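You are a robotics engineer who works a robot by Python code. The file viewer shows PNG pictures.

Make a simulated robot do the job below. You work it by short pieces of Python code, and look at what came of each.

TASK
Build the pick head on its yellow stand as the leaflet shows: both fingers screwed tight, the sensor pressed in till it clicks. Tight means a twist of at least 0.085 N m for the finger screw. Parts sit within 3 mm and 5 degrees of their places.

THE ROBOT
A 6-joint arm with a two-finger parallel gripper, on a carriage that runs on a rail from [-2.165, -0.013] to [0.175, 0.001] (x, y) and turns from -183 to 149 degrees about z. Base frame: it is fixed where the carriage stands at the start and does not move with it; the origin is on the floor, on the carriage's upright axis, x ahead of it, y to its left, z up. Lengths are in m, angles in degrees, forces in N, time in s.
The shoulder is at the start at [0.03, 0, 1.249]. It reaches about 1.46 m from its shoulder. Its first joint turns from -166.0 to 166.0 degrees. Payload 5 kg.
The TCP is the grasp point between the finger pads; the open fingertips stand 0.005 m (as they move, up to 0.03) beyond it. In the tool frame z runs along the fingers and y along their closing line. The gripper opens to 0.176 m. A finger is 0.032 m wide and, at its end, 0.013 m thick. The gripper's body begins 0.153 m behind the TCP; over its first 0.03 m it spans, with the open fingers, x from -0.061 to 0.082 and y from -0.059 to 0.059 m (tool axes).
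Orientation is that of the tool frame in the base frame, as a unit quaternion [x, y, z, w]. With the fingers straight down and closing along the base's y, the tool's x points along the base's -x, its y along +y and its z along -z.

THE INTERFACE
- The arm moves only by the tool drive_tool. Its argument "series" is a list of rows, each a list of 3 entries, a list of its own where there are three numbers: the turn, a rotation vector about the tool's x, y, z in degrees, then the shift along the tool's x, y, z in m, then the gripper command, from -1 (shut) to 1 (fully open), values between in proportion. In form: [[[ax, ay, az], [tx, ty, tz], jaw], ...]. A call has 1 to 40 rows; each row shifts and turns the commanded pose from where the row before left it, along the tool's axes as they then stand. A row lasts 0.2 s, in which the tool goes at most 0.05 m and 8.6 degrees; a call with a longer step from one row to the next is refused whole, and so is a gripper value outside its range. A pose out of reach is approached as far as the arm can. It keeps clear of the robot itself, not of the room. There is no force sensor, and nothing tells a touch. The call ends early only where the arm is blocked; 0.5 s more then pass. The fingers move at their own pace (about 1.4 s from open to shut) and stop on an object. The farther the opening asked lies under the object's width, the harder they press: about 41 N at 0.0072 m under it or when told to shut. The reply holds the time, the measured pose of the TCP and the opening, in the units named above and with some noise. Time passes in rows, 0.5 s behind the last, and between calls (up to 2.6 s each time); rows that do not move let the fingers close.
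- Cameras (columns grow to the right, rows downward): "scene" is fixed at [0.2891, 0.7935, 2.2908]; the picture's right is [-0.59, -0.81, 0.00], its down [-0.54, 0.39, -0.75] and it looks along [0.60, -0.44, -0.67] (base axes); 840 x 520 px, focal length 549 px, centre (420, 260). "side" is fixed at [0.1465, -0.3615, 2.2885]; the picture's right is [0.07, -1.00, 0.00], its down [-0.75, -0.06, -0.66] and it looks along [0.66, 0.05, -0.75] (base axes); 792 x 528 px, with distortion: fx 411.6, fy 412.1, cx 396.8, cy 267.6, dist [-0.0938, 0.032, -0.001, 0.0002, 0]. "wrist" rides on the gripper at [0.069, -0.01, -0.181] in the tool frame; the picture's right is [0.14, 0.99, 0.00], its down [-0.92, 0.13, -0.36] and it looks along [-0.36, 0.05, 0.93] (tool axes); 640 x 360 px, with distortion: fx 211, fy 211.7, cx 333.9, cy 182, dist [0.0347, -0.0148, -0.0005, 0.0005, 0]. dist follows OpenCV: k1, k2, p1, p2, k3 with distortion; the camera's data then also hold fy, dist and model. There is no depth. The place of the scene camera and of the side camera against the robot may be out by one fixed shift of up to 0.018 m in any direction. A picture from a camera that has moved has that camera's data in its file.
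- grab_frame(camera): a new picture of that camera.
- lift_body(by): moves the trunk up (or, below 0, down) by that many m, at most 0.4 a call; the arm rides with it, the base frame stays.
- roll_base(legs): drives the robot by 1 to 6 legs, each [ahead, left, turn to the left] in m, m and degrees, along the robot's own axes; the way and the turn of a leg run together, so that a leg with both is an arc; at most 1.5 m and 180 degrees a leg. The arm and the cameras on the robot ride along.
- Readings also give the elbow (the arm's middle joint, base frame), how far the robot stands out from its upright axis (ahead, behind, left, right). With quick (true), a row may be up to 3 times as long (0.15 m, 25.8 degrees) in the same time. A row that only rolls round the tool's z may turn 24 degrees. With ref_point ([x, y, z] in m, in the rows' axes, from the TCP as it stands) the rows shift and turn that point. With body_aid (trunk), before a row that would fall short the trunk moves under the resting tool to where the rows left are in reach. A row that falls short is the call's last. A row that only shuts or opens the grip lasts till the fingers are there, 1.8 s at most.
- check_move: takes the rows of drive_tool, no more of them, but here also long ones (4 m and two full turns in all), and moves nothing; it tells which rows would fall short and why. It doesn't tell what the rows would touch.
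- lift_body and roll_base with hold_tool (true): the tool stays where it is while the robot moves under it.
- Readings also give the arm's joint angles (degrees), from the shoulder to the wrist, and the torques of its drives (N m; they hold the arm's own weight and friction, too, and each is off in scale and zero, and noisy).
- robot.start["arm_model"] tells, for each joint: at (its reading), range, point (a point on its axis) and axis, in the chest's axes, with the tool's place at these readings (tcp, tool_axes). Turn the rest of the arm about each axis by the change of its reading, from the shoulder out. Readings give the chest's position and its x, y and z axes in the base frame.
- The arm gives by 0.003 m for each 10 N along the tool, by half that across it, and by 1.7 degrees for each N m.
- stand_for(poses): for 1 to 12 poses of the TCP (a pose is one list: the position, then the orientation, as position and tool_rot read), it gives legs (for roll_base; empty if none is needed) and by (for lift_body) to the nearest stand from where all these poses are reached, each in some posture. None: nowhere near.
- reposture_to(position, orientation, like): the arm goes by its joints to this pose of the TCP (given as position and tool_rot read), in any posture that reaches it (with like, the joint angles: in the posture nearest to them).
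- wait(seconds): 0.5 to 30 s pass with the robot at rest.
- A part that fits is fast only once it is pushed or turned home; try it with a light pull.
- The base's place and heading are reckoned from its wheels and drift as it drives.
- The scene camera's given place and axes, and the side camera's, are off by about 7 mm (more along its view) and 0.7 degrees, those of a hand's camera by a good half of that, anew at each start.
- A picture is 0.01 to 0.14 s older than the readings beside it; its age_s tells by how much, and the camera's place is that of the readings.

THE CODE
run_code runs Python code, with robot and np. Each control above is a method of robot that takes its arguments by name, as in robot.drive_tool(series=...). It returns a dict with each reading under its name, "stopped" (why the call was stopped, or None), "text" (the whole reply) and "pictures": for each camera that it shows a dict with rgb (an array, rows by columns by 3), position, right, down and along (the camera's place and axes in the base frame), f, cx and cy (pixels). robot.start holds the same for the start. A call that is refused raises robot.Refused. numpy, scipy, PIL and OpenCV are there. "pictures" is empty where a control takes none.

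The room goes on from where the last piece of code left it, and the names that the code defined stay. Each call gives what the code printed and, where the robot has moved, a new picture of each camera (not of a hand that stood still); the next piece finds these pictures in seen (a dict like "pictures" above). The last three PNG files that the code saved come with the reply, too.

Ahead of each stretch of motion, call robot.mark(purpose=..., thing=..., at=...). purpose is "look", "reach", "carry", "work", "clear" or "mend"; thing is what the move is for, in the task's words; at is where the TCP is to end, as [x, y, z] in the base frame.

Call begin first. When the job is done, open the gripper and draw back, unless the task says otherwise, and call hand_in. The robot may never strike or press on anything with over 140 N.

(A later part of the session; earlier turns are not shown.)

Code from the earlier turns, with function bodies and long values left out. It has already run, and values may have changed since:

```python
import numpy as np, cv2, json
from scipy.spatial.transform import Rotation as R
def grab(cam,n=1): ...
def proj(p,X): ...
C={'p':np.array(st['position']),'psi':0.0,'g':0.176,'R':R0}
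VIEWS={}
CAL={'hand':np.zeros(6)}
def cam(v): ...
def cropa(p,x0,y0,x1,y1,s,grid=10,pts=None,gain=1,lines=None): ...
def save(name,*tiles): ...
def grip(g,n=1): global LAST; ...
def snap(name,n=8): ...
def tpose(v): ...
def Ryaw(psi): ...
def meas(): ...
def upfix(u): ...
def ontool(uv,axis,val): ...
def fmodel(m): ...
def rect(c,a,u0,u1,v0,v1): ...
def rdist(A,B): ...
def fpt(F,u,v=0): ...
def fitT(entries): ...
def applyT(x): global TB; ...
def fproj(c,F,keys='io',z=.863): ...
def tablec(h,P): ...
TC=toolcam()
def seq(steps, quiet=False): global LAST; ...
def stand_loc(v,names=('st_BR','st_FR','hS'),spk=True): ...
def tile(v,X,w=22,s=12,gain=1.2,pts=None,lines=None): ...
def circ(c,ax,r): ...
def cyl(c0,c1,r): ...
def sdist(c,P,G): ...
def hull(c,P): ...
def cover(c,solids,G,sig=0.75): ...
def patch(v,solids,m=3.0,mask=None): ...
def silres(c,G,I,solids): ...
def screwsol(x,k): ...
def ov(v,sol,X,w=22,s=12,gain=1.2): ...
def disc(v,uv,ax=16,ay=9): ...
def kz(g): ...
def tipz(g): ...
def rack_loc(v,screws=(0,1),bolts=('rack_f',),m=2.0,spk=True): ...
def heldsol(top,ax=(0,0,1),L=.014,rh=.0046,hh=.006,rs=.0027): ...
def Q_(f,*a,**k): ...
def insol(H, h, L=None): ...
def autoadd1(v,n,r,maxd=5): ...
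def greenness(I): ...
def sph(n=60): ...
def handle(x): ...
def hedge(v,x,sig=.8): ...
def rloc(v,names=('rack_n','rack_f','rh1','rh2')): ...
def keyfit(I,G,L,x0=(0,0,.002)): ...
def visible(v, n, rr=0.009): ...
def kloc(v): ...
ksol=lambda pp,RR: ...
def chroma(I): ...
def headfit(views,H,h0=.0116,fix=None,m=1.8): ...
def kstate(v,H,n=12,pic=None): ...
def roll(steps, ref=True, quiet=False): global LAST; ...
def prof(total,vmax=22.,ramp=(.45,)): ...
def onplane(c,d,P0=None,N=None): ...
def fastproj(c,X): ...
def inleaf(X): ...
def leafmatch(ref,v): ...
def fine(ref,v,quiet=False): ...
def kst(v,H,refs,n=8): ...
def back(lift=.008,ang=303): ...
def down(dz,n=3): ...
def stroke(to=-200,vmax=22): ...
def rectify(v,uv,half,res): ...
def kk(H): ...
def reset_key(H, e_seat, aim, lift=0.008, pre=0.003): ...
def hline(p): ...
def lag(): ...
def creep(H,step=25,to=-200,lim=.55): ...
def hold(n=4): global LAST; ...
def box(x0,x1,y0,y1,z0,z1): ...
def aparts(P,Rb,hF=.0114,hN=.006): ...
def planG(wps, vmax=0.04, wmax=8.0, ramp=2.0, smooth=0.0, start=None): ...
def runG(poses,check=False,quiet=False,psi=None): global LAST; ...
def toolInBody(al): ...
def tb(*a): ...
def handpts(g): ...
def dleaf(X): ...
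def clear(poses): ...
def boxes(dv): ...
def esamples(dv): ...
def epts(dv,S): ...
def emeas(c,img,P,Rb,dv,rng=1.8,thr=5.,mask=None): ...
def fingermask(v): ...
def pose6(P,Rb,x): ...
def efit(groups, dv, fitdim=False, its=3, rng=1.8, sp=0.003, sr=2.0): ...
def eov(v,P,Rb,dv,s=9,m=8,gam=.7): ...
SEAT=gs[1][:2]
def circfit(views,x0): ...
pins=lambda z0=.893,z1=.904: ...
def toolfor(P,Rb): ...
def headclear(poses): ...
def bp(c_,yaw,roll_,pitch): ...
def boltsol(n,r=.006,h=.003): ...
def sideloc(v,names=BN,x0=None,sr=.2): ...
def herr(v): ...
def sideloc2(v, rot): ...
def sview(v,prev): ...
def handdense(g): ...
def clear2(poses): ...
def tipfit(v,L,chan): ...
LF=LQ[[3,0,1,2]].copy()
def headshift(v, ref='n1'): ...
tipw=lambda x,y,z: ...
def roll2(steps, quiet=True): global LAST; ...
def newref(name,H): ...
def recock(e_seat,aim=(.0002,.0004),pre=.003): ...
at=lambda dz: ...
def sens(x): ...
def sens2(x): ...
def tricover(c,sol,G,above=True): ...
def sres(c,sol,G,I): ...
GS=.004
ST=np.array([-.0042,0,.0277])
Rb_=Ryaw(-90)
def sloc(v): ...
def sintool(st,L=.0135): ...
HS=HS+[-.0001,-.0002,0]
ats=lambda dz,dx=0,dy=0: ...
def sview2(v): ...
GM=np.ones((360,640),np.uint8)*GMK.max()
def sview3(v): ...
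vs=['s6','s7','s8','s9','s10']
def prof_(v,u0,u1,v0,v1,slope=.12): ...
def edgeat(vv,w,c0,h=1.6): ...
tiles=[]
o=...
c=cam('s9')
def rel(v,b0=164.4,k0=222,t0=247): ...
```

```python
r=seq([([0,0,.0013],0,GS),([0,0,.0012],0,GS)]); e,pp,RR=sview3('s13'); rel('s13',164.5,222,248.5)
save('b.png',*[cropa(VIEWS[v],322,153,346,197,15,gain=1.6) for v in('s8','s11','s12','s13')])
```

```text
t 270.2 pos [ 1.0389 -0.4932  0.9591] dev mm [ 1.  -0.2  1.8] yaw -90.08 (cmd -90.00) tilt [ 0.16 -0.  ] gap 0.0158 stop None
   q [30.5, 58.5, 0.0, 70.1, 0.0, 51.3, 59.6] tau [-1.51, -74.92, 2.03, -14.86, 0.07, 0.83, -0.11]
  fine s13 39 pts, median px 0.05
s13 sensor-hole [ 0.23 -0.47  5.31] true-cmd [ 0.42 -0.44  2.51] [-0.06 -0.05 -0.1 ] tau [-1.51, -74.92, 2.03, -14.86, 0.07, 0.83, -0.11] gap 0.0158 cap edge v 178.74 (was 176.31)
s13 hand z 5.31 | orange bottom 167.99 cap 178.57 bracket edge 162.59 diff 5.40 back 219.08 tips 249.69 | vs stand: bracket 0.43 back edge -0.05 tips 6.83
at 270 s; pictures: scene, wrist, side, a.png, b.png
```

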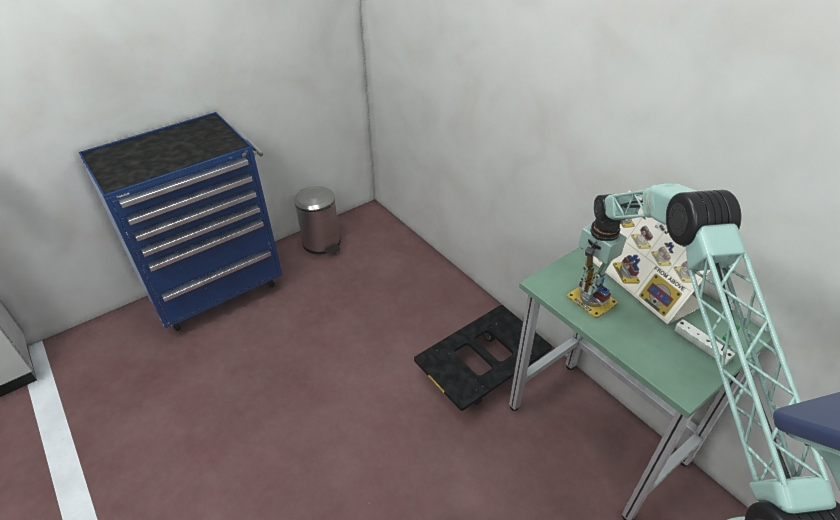

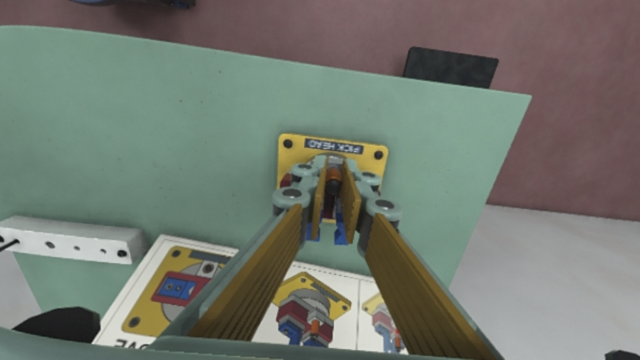

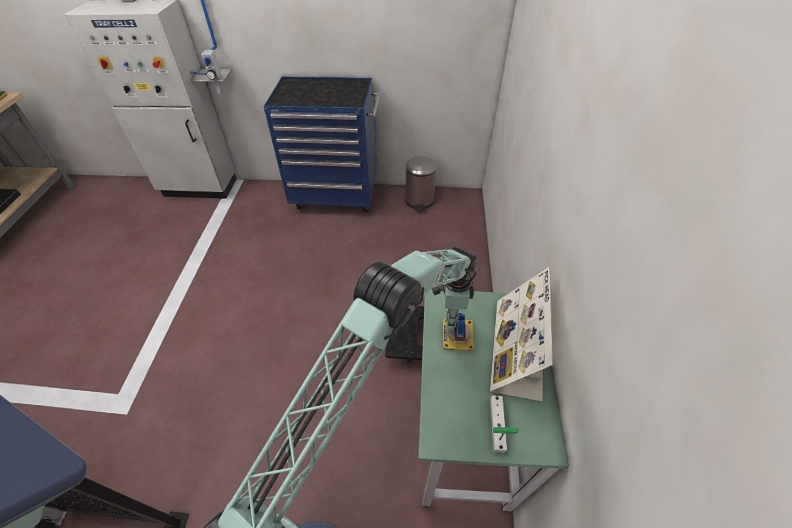

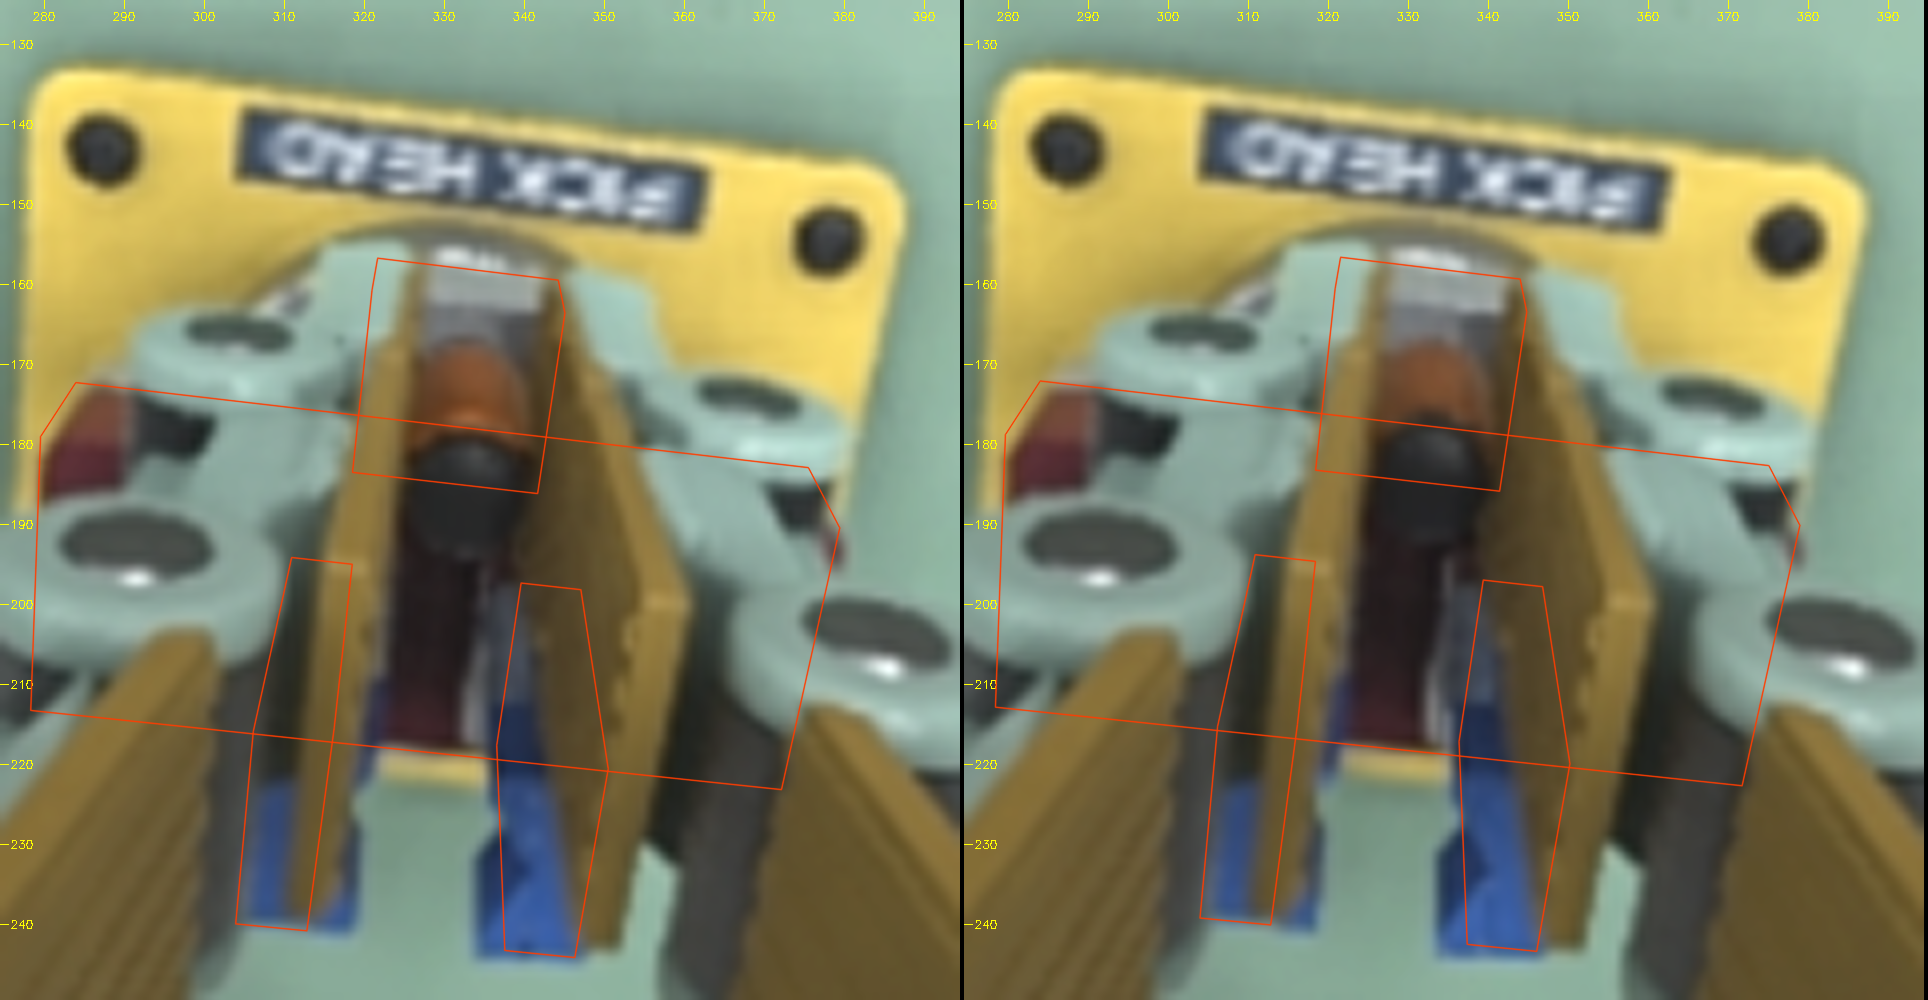

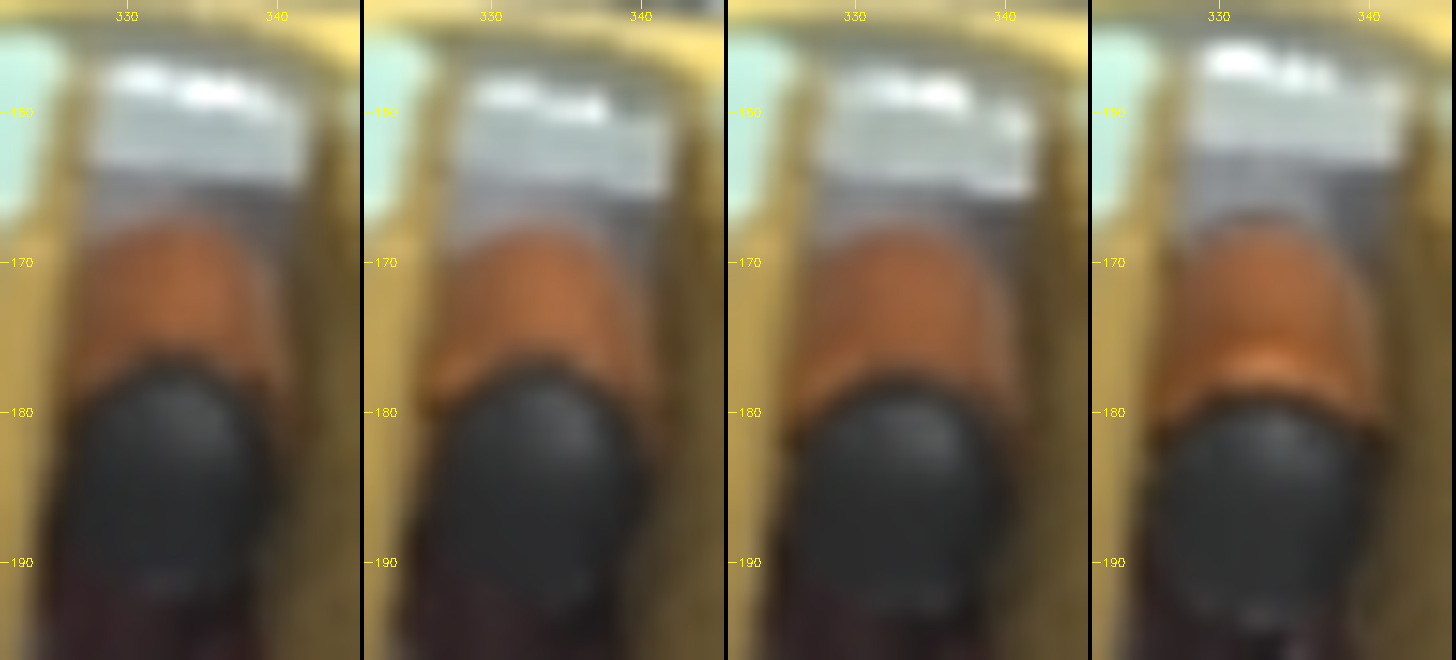

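```python
ea=(LF[1]-LF[2]); Wd=np.linalg.norm(ea); ea/=Wd; eb=(LF[2]-LF[3]); eb-=ea*(ea@eb); Hd=np.linalg.norm(eb); eb/=Hd
def rect(v,a0,a1,b0,b1,res=.00015):
    A,B=np.meshgrid(np.arange(a0,a1,res),np.arange(b0,b1,res)); X=LF[3]+A.reshape(-1,1)*ea+B.reshape(-1,1)*eb
    u,z=fastproj(cam(v),X); return cv2.remap(VIEWS[v]['f32'],u[:,0].reshape(A.shape).astype(np.float32),u[:,1].reshape(A.shape).astype(np.float32),cv2.INTER_CUBIC)
vs=['n1','n2','n3','k15','k16','k21','k24','k27','k30','k31','k32','k13','k14']
ims=[rect(v,.105,.225,.165,.295) for v in vs]
g0=lambda I:cv2.GaussianBlur(I.mean(2),(0,0),2).astype(np.float32)
ref=ims[7]; acc=[]
for v,I in zip(vs,ims):
    Wm=np.eye(2,3,dtype=np.float32)
    try:
        sh=cv2.phaseCorrelate(g0(ref),g0(I))[0]; cc_,Wm=cv2.findTransformECC(g0(ref),g0(I),Wm,cv2.MOTION_AFFINE,(3,60,1e-5),None,9)
        print(v,round(cc_,3),end='; ')
        if cc_>.985: acc.append(cv2.warpAffine(I,Wm,ref.shape[1::-1],flags=cv2.INTER_CUBIC|cv2.WARP_INVERSE_MAP,borderMode=cv2.BORDER_REPLICATE))
    except Exception as ex: print(v,'fail',end='; ')
PAN=np.mean(acc,0); PAN=np.clip(PAN+.9*(PAN-cv2.GaussianBlur(PAN,(0,0),5)),0,255)
save('a.png',cropa(np.clip(255*(PAN/255)**.8,0,255).astype(np.uint8),0,0,PAN.shape[1],PAN.shape[0],1.6,grid=50))
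```

```text
n1 0.461; n2 0.996; n3 0.998; k15 fail; k16 0.996; k21 0.998; k24 0.997; k27 1.0; k30 0.857; k31 0.997; k32 0.99; k13 fail; k14 fail;
at 270 s; pictures: a.png
```

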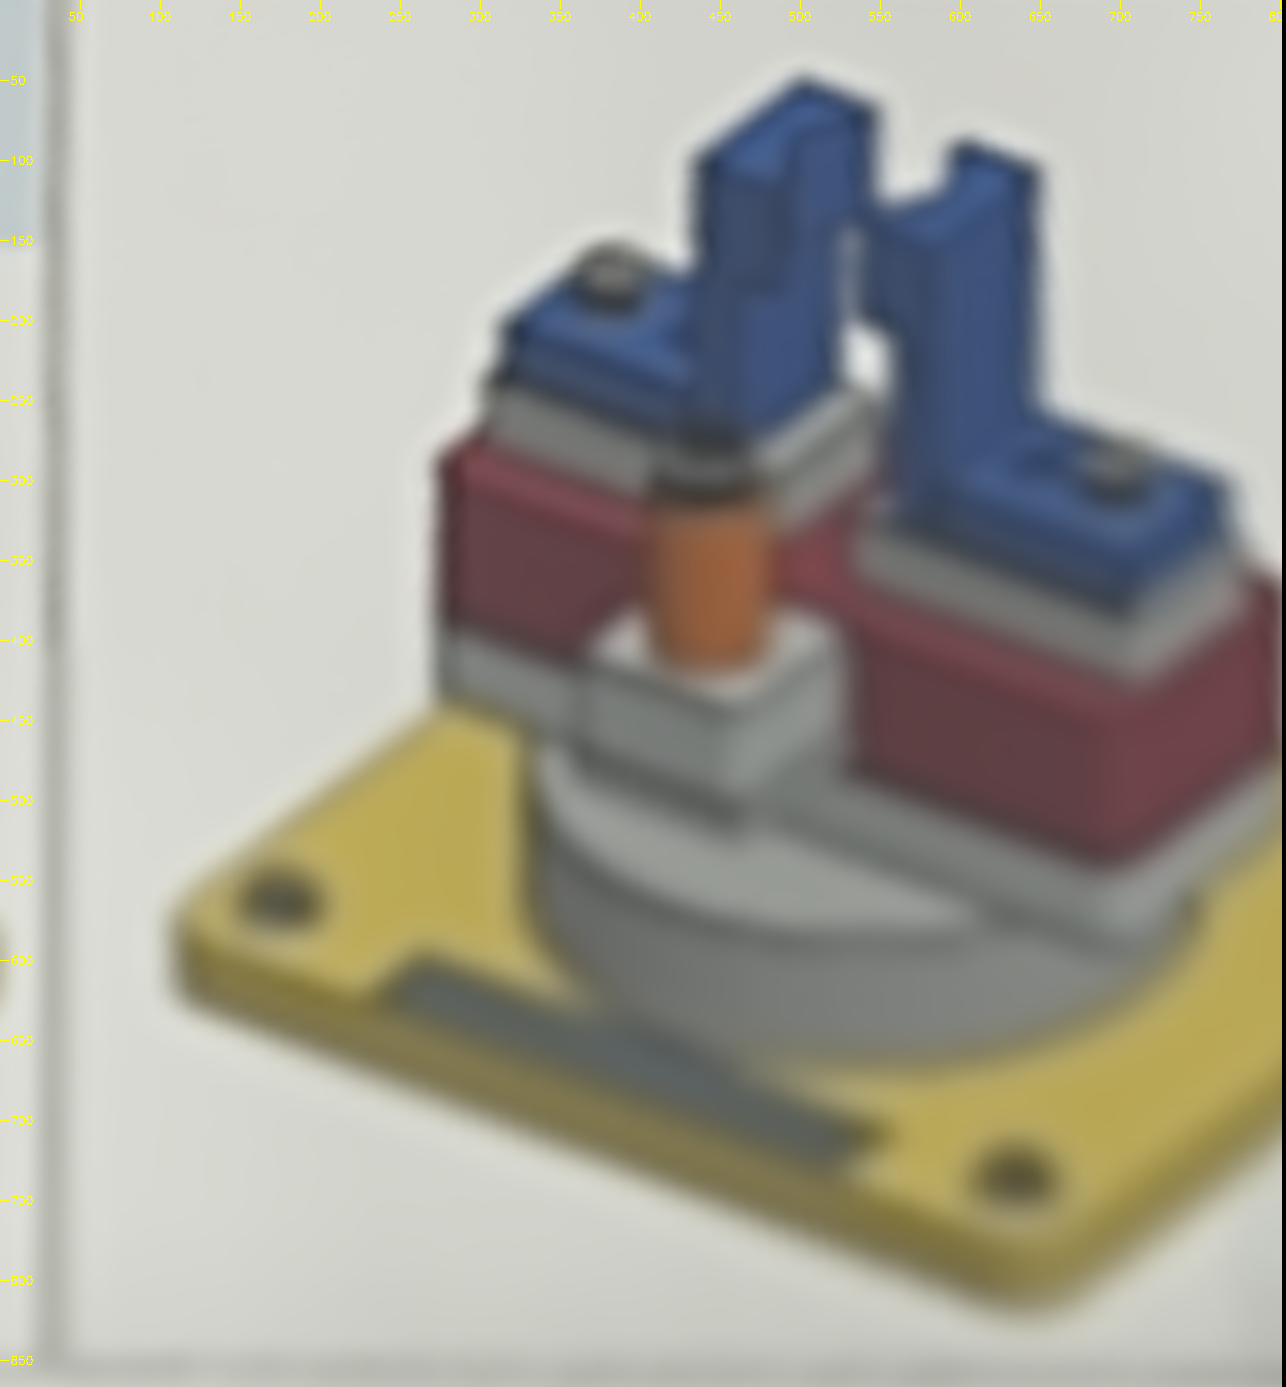

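```python
ST2=np.array([-.00355,0,.0241]); TILT=3.9; Rt_=Rb_*R.from_euler('y',-TILT,degrees=True); print(Rt_.apply([np.sin(np.radians(TILT)),0,np.cos(np.radians(TILT))]))
pp,RR=tpose('s13'); print('now',np.round((pp+RR.apply(ST2)-HS)*1e3,2)); C['p']=pp-[0,0,.0005]; C['R']=RR
at2=lambda dz,dx=0,dy=0,Rq=Rt_,g=GS:(HS+[dx,dy,dz]-Rq.apply(ST2),Rq,g)
robot.mark(purpose='mend',thing='sensor: lift it clear after the pull freed it',at=[float(x) for x in at2(.019)[0]])
r=runG([at2(.0105,Rq=Rb_*R.from_euler('y',-TILT*.6,degrees=True)),at2(.014),at2(.018),at2(.0195)])
p=Q_(snap,'s14',16); Q_(sloc,'s14'); pp,RR=fine('s6','s14'); c=cam('s14'); print('sensor-hole',np.round((pp+RR.apply(ST2)-HS)*1e3,2),'true-cmd',np.round((pp-C['p'])*1e3,2),np.round((RR*C['R'].inv()).as_rotvec(degrees=True),2))
S2=[ST2+R.from_euler('y',TILT,degrees=True).apply(s) for s in sintool(np.zeros(3))]
save('a.png',cropa(p,312,145,354,200,20,gain=1.5,lines=[hull(TC,s) for s in S2]+[proj(c,circ(HS,[0,0,1],.0057))]),cropa(p,312,145,354,200,20,gain=1.5))
```

```text
[-0. -0. -1.]
now [0.23 0.18 8.91]
t 271.5 pos [ 1.0372 -0.4912  0.9697] dev mm [-0.9  0.9 -0.4] yaw -89.67 (cmd -90.00) tilt [-0.07 -3.97] gap 0.0158 stop None
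   q [29.2, 56.9, 0.0, 72.5, -4.5, 48.8, 63.3] tau [1.07, -74.11, 2.45, -13.79, -0.38, 0.86, -0.17]
  fine s14 34 pts, median px 0.06
sensor-hole [-0.39  0.76 19.44] true-cmd [-0.39  0.75 -0.06] [0.02 0.06 0.32]
at 272 s; pictures: scene, wrist, side, a.png
```

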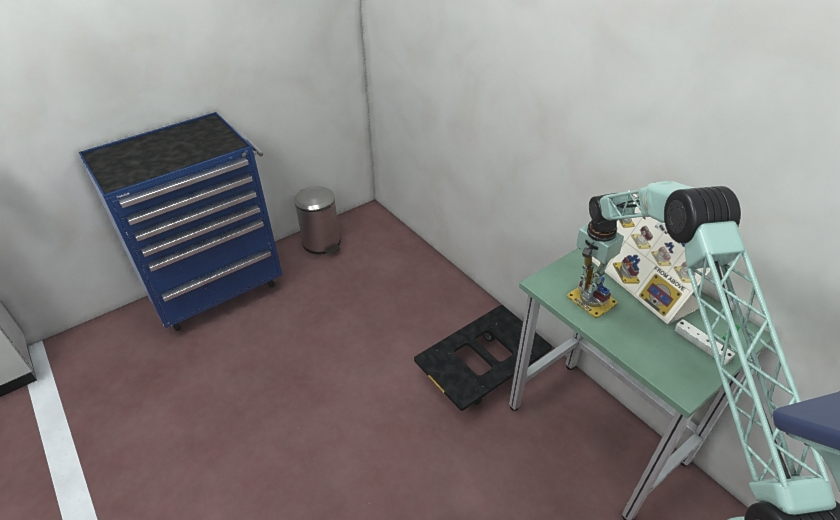

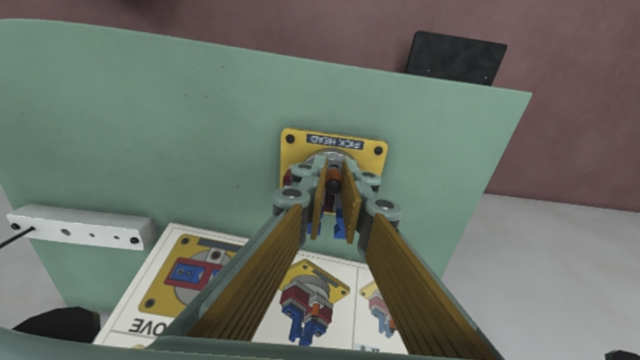

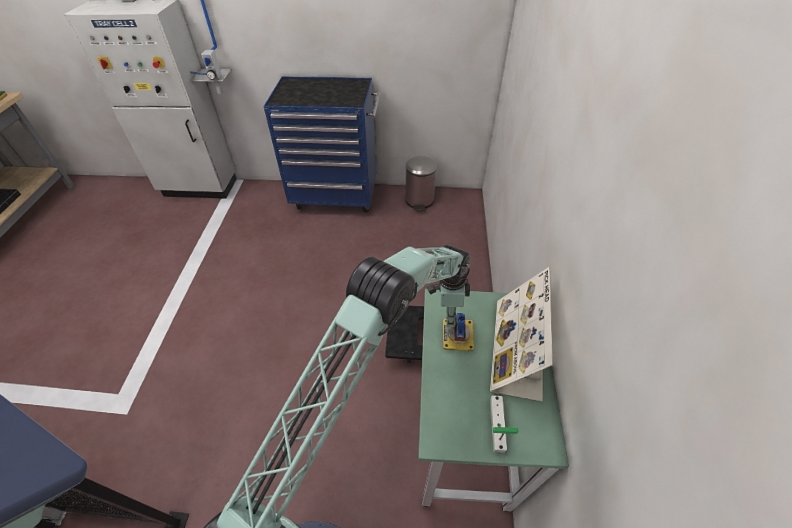

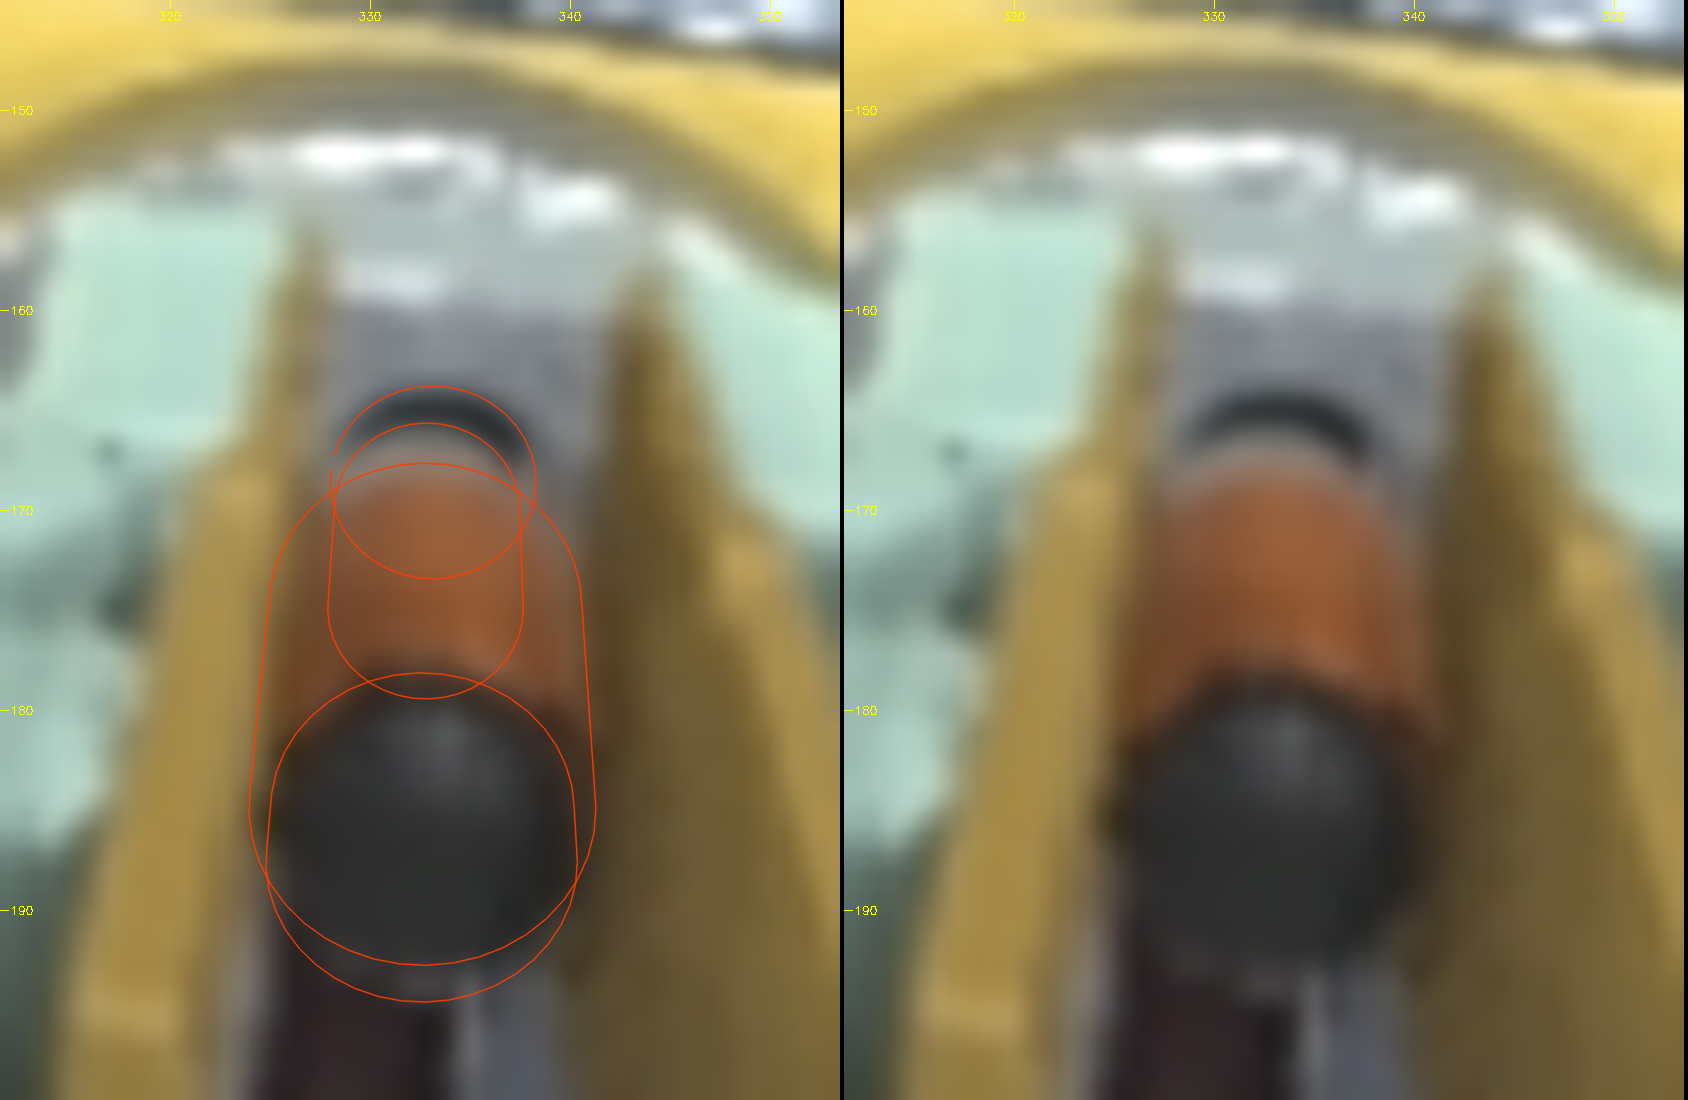

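```python
robot.mark(purpose='mend',thing='sensor: back into the bracket',at=[float(x) for x in at2(.0032)[0]])
r=seq([([.0004,-.0005,-.002],0,GS),([0,0,-.005],0,GS),([0,0,-.005],0,GS),([0,0,-.003],0,GS),([0,0,-.0014],0,GS)])
p=Q_(snap,'s15',16); Q_(sloc,'s15'); pp,RR=fine('s14','s15'); c=cam('s15'); print('sensor-hole',np.round((pp+RR.apply(ST2)-HS)*1e3,2),'true-cmd',np.round((pp-C['p'])*1e3,2),np.round((RR*C['R'].inv()).as_rotvec(degrees=True),2))
rel('s15',164,217,242)
save('a.png',*[cropa(VIEWS[v],318,150,350,200,18,gain=1.6) for v in('s8','s14','s15')])
```

```text
t 273.0 pos [ 1.0383 -0.4929  0.9545] dev mm [-0.2 -0.3  0.8] yaw -89.84 (cmd -90.00) tilt [-0.08 -3.64] gap 0.0158 stop None
   q [29.4, 57.9, 0.0, 72.4, -4.3, 47.9, 63.2] tau [1.22, -71.76, 0.79, -13.27, -0.64, 0.76, -0.07]
  fine s15 47 pts, median px 0.04
sensor-hole [-0.33 -0.57  3.36] true-cmd [-0.75 -0.18  0.29] [0.25 0.03 0.3 ]
s15 hand z -0.19 | orange bottom 168.03 cap 178.14 bracket edge 164.23 diff 3.80 back 219.50 tips 240.75 | vs stand: bracket 1.13 back edge 0.13 tips -6.33
at 273 s; pictures: scene, wrist, side, a.png
```

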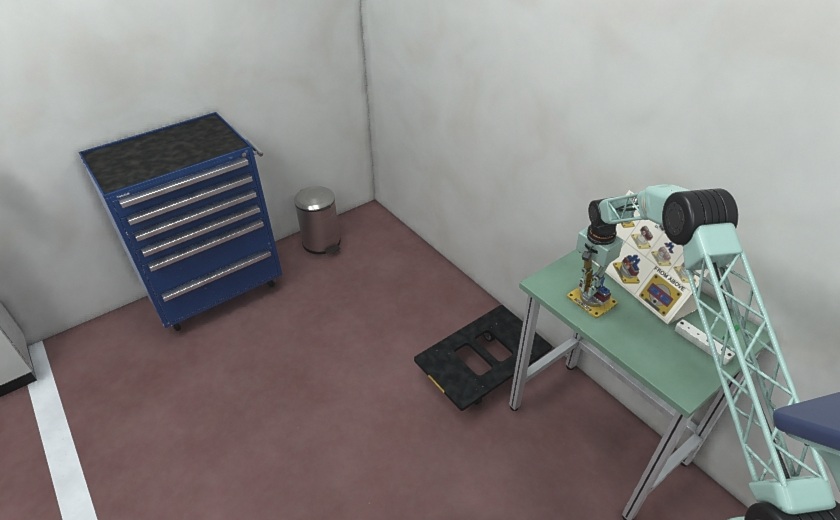

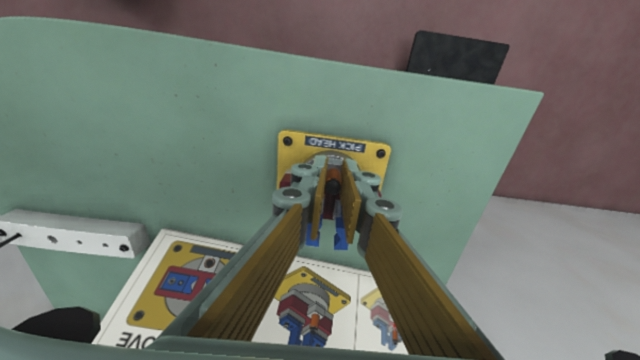

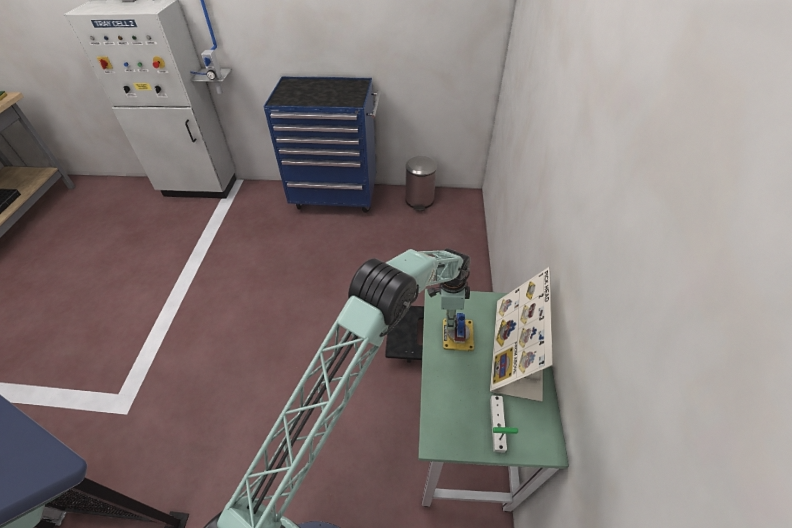

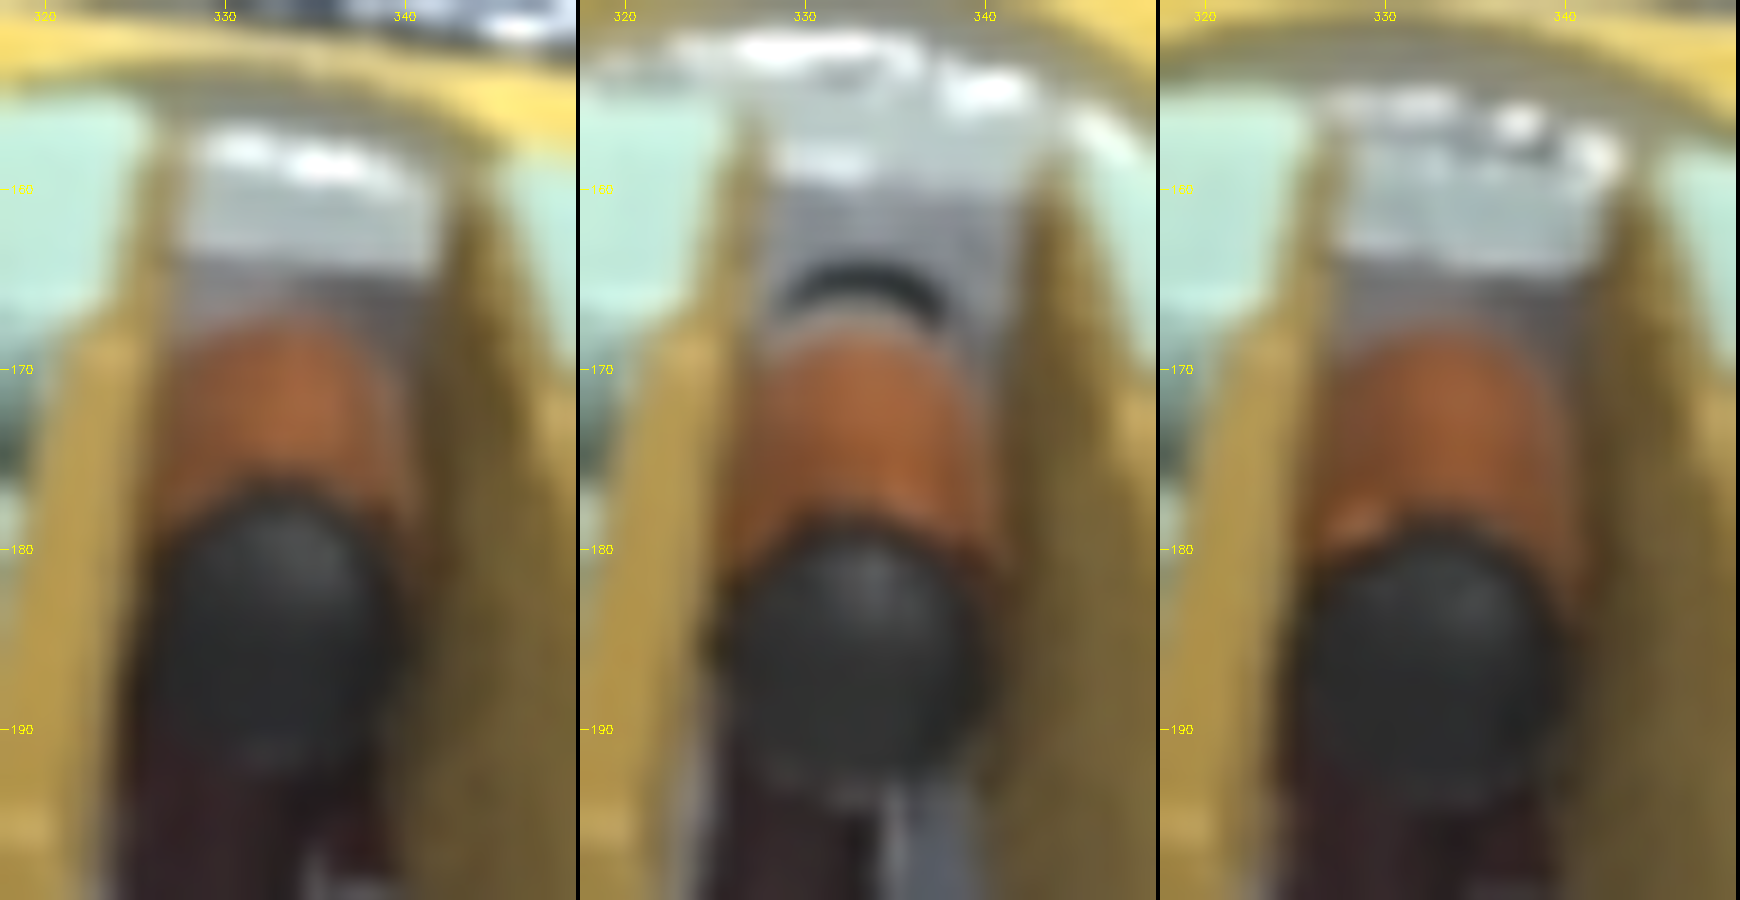

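```python
robot.mark(purpose='work',thing='sensor: press on its cap till it clicks',at=[float(HS[0]),float(HS[1]+.003),.977])
grip(.03)
p=Q_(snap,'s16',16); CAL['s16']=CAL['s15'].copy(); rel('s16',164,219.5,247)
print(tipz(0.),tipz(.016))
C['p']=pp.copy(); C['R']=RR
top=np.array([HS[0],HS[1]+.003,.9865])
r=runG([(C['p']+[0,0,.008],C['R'],.03),((C['p']+top)/2+[0,0,.005],Rb_*R.from_euler('y',-TILT*.5,degrees=True),.03),(top,Rb_,.03)],psi=-90.)
p=Q_(snap,'s17',16); Q_(sloc,'s17'); pp,RR=fine('s5','s17'); c=cam('s17'); print('true',pp,'true-cmd',np.round((pp-C['p'])*1e3,2))
SW=lambda z:[HS+[0,0,z]+s*[1,1,-1] for s in sintool(np.zeros(3))[:2]]
save('a.png',cropa(VIEWS['s16'],312,145,354,200,16,gain=1.5,lines=[hull(cam('s16'),s) for s in SW(.0025)]),cropa(p,312,145,354,200,16,gain=1.5,lines=[hull(c,s) for s in SW(.0025)]),cropa(p,312,145,354,200,16,gain=1.5))
```

```text
t 273.8 pos [ 1.0376 -0.4925  0.9532] dev mm [-0.9  0.1 -0.5] yaw -89.84 (cmd -90.00) tilt [-0.08 -3.64] gap 0.0292 stop None
   q [29.4, 58.0, 0.0, 72.5, -4.4, 47.8, 63.3] tau [-0.07, -74.22, 2.12, -12.87, -0.54, 0.85, 0.02]
s16 hand z -1.49 | orange bottom 168.73 cap 179.27 bracket edge 164.66 diff 4.08 back 220.07 tips 249.44 | vs stand: bracket 0.71 back edge -0.29 tips 0.97
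0.019685187904105013 0.02155797139637789
t 274.8 pos [ 1.039  -0.4928  0.9847] dev mm [ 0.9  1.4 -1.8] yaw -89.84 (cmd -90.00) tilt [-0.16 -0.32] gap 0.0292 stop None
   q [30.4, 57.1, 0.0, 69.8, -0.4, 53.0, 59.7] tau [0.08, -73.94, 2.46, -13.35, -0.37, 1.11, -0.2]
  fine s17 37 pts, median px 0.05
true [ 1.0389 -0.4937  0.9862] true-cmd [ 0.77  0.55 -0.3 ]
at 275 s; pictures: scene, wrist, side
```

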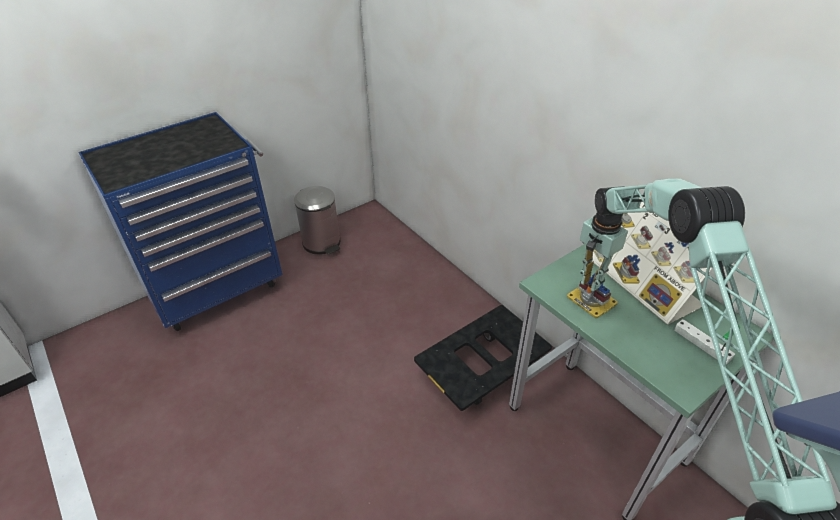

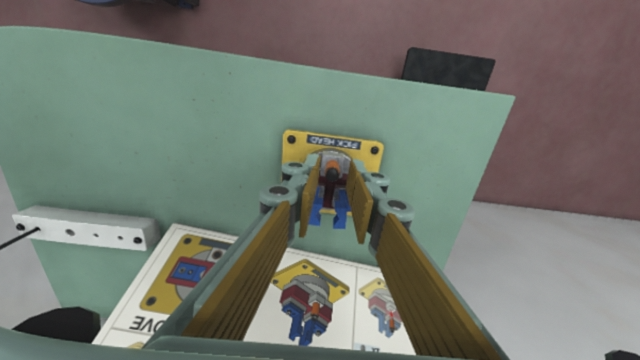

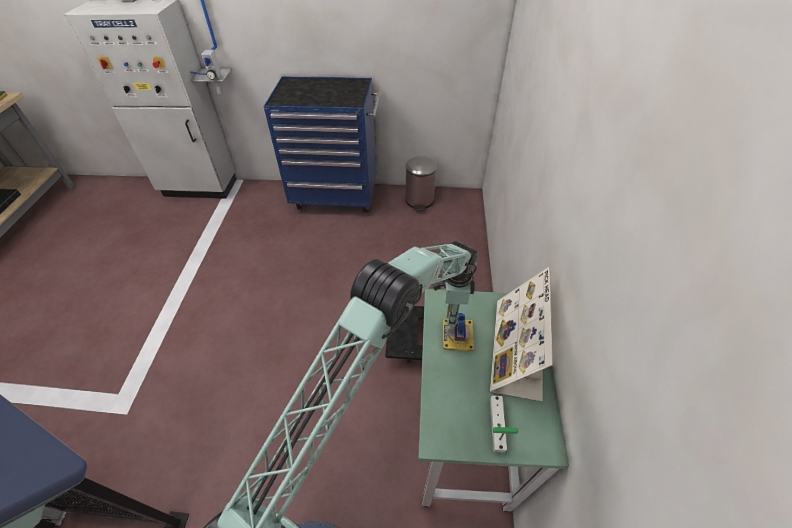

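```python
p=VIEWS['s17']
save('d.png',cropa(VIEWS['s16'],312,145,354,200,16,gain=1.5,lines=[hull(cam('s16'),s) for s in SW(.0025)]),cropa(p,312,145,354,200,16,gain=1.5,lines=[hull(c,s) for s in SW(.0025)]),cropa(p,312,145,354,200,16,gain=1.5))
PS0=grab('scene',30); PD0=grab('side',30)
u=proj(cam('S'),HS); w=proj(cam('D'),HS)
save('e.png',cropa(PS0,u[0]-22,u[1]-30,u[0]+26,u[1]+20,16,gain=1.2),cropa(PD0,w[0]-22,w[1]-30,w[0]+26,w[1]+20,16,gain=1.2))
```

```text
at 275 s; pictures: e.png
```

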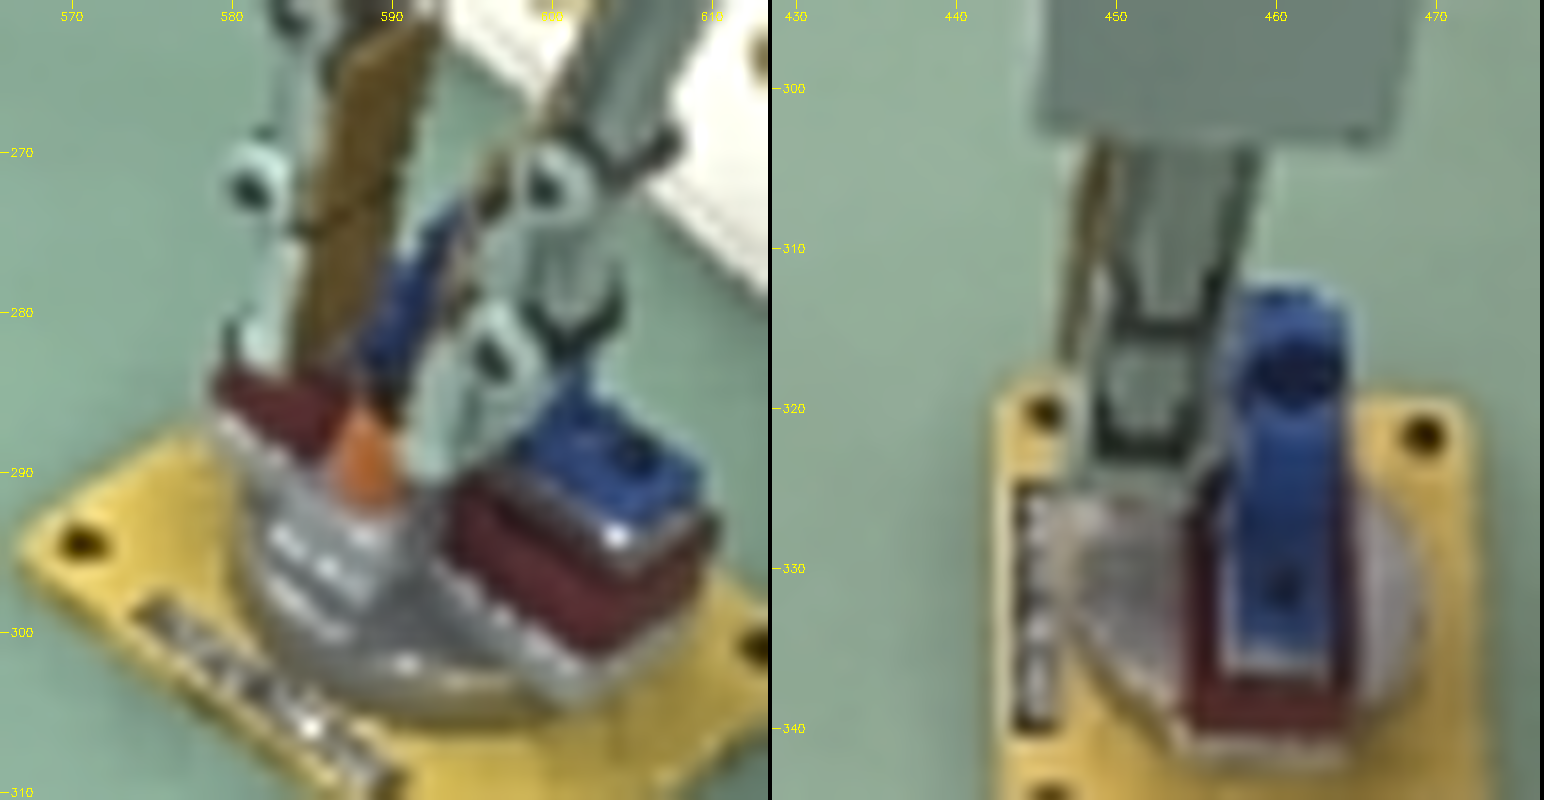

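```python
save('d.png',cropa(VIEWS['s16'],314,145,352,200,16,gain=1.5,lines=[hull(cam('s16'),s) for s in SW(.0025)]),cropa(p,314,145,352,200,16,gain=1.5,lines=[hull(c,s) for s in SW(.0025)]),cropa(p,314,145,352,200,16,gain=1.5))
```

```text
at 275 s; pictures: d.png
```

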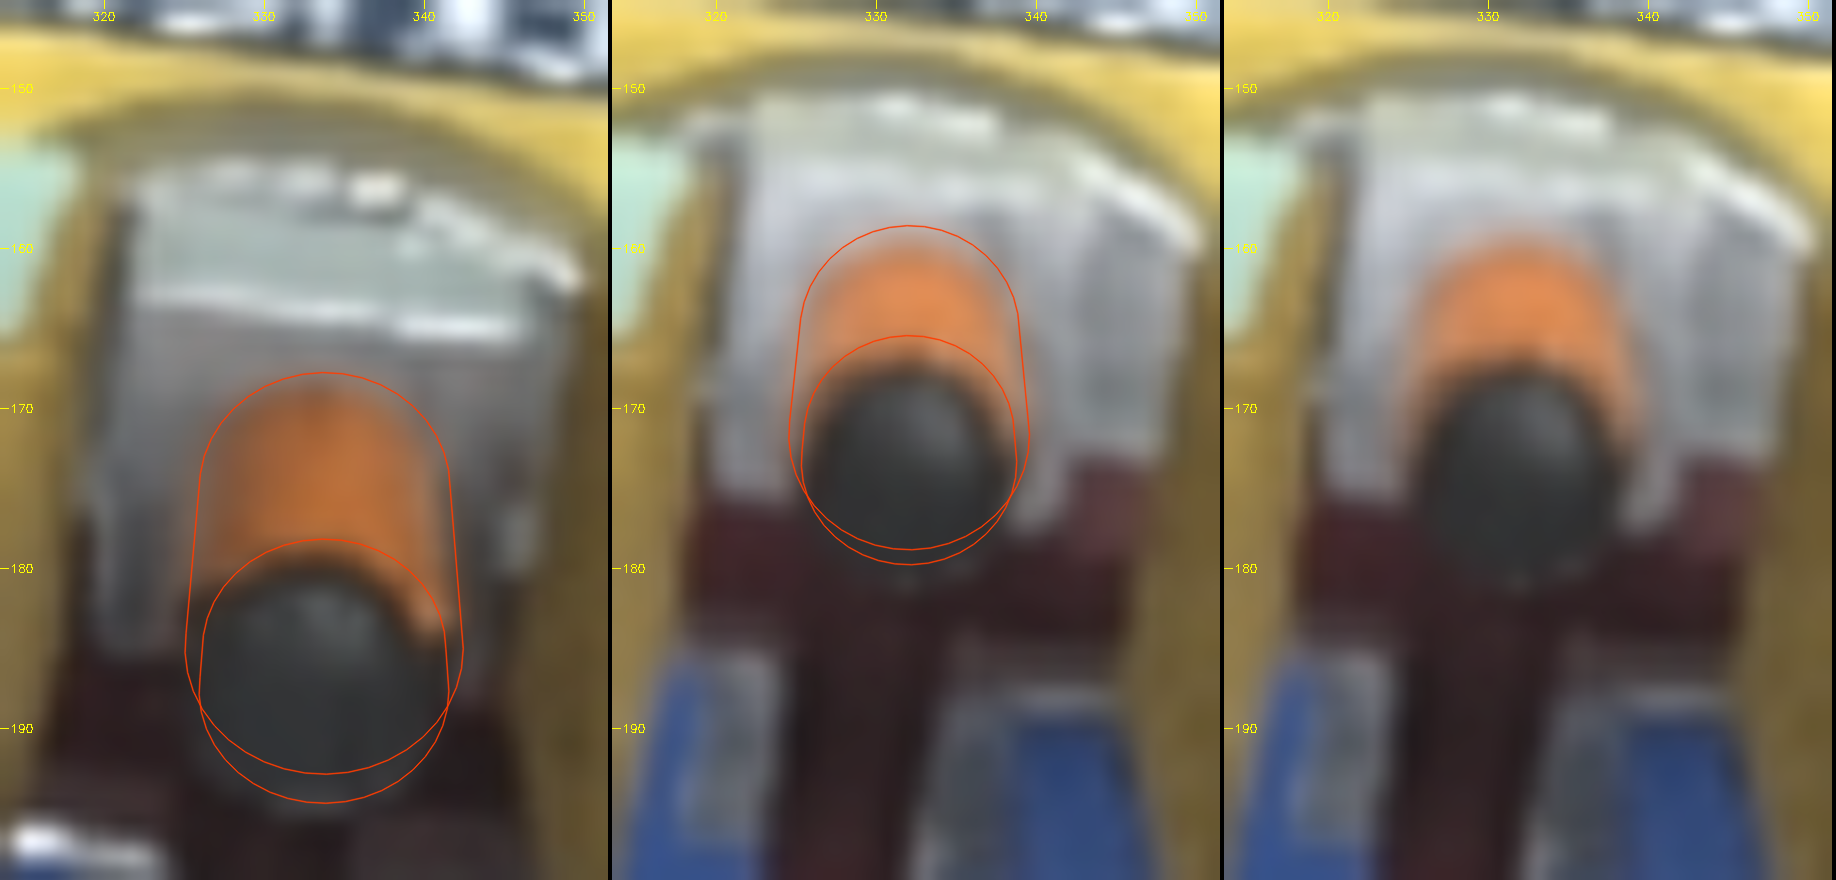

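```python
cv2.fillPoly(GM,[np.array([(254,345),(300,245),(325,245),(282,345)]),np.array([(396,360),(360,245),(335,245),(368,360)])],0)
grip(0.)
PL=[]
def pstep(v,dp,ref):
    dp=np.array(dp,float); r=seq([(dp*.55,0,0.),(dp*.45,0,0.)],quiet=True); p=Q_(snap,v,12); Q_(sloc,v); pp,RR=fine(ref or v,v,True); c=cam(v)
    o=SEAT[0]+[-.0006,.0005,-.001]; pv=lambda X:(lambda u:u[1]-(u[0]-333)*.12)(proj(c,o+np.array(X)))
    t=r['joint torques']; PL.append((v,pp.copy(),C['p'].copy(),t))
    print(v,'true',np.round(pp*1e3,2),'true-cmd',np.round((pp-C['p'])*1e3,2),'read z',r['position'][2],'tau1 %.1f tau2 %.1f tau4 %.1f tau5 %.1f tau6 %.1f'%(t[0],t[1],t[3],t[4],t[5]),'gap',r['finger_gap'],r['stopped'])
    return pp,r
pp,r=pstep('p1',[-.0005,-.0003,-.006],'s17')
pp,r=pstep('p2',[0,0,-.004],'p1')
save('a.png',*[cropa(VIEWS[v],290,125,380,240,8,gain=1.4) for v in('p1','p2')])
```

```text
t 275.9 pos [ 1.0389 -0.4928  0.9845] dev mm [ 0.8  1.4 -2. ] yaw -89.84 (cmd -90.00) tilt [-0.16 -0.32] gap 0.0001 stop None
   q [30.4, 57.1, 0.0, 69.7, -0.3, 53.1, 59.7] tau [-0.51, -73.83, 1.59, -13.66, -0.54, 1.08, 0.01]
p1 true [1038.47 -493.47  981.75] true-cmd [0.82 1.08 1.25] read z 0.9813 tau1 0.4 tau2 -69.8 tau4 -12.2 tau5 -0.5 tau6 0.7 gap 0.0001 None
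p2 true [1038.4  -493.37  981.58] true-cmd [0.75 1.18 5.08] read z 0.9812 tau1 -0.2 tau2 -64.5 tau4 -10.7 tau5 -0.5 tau6 0.7 gap 0.0001 None
at 277 s; pictures: scene, wrist, side, a.png
```

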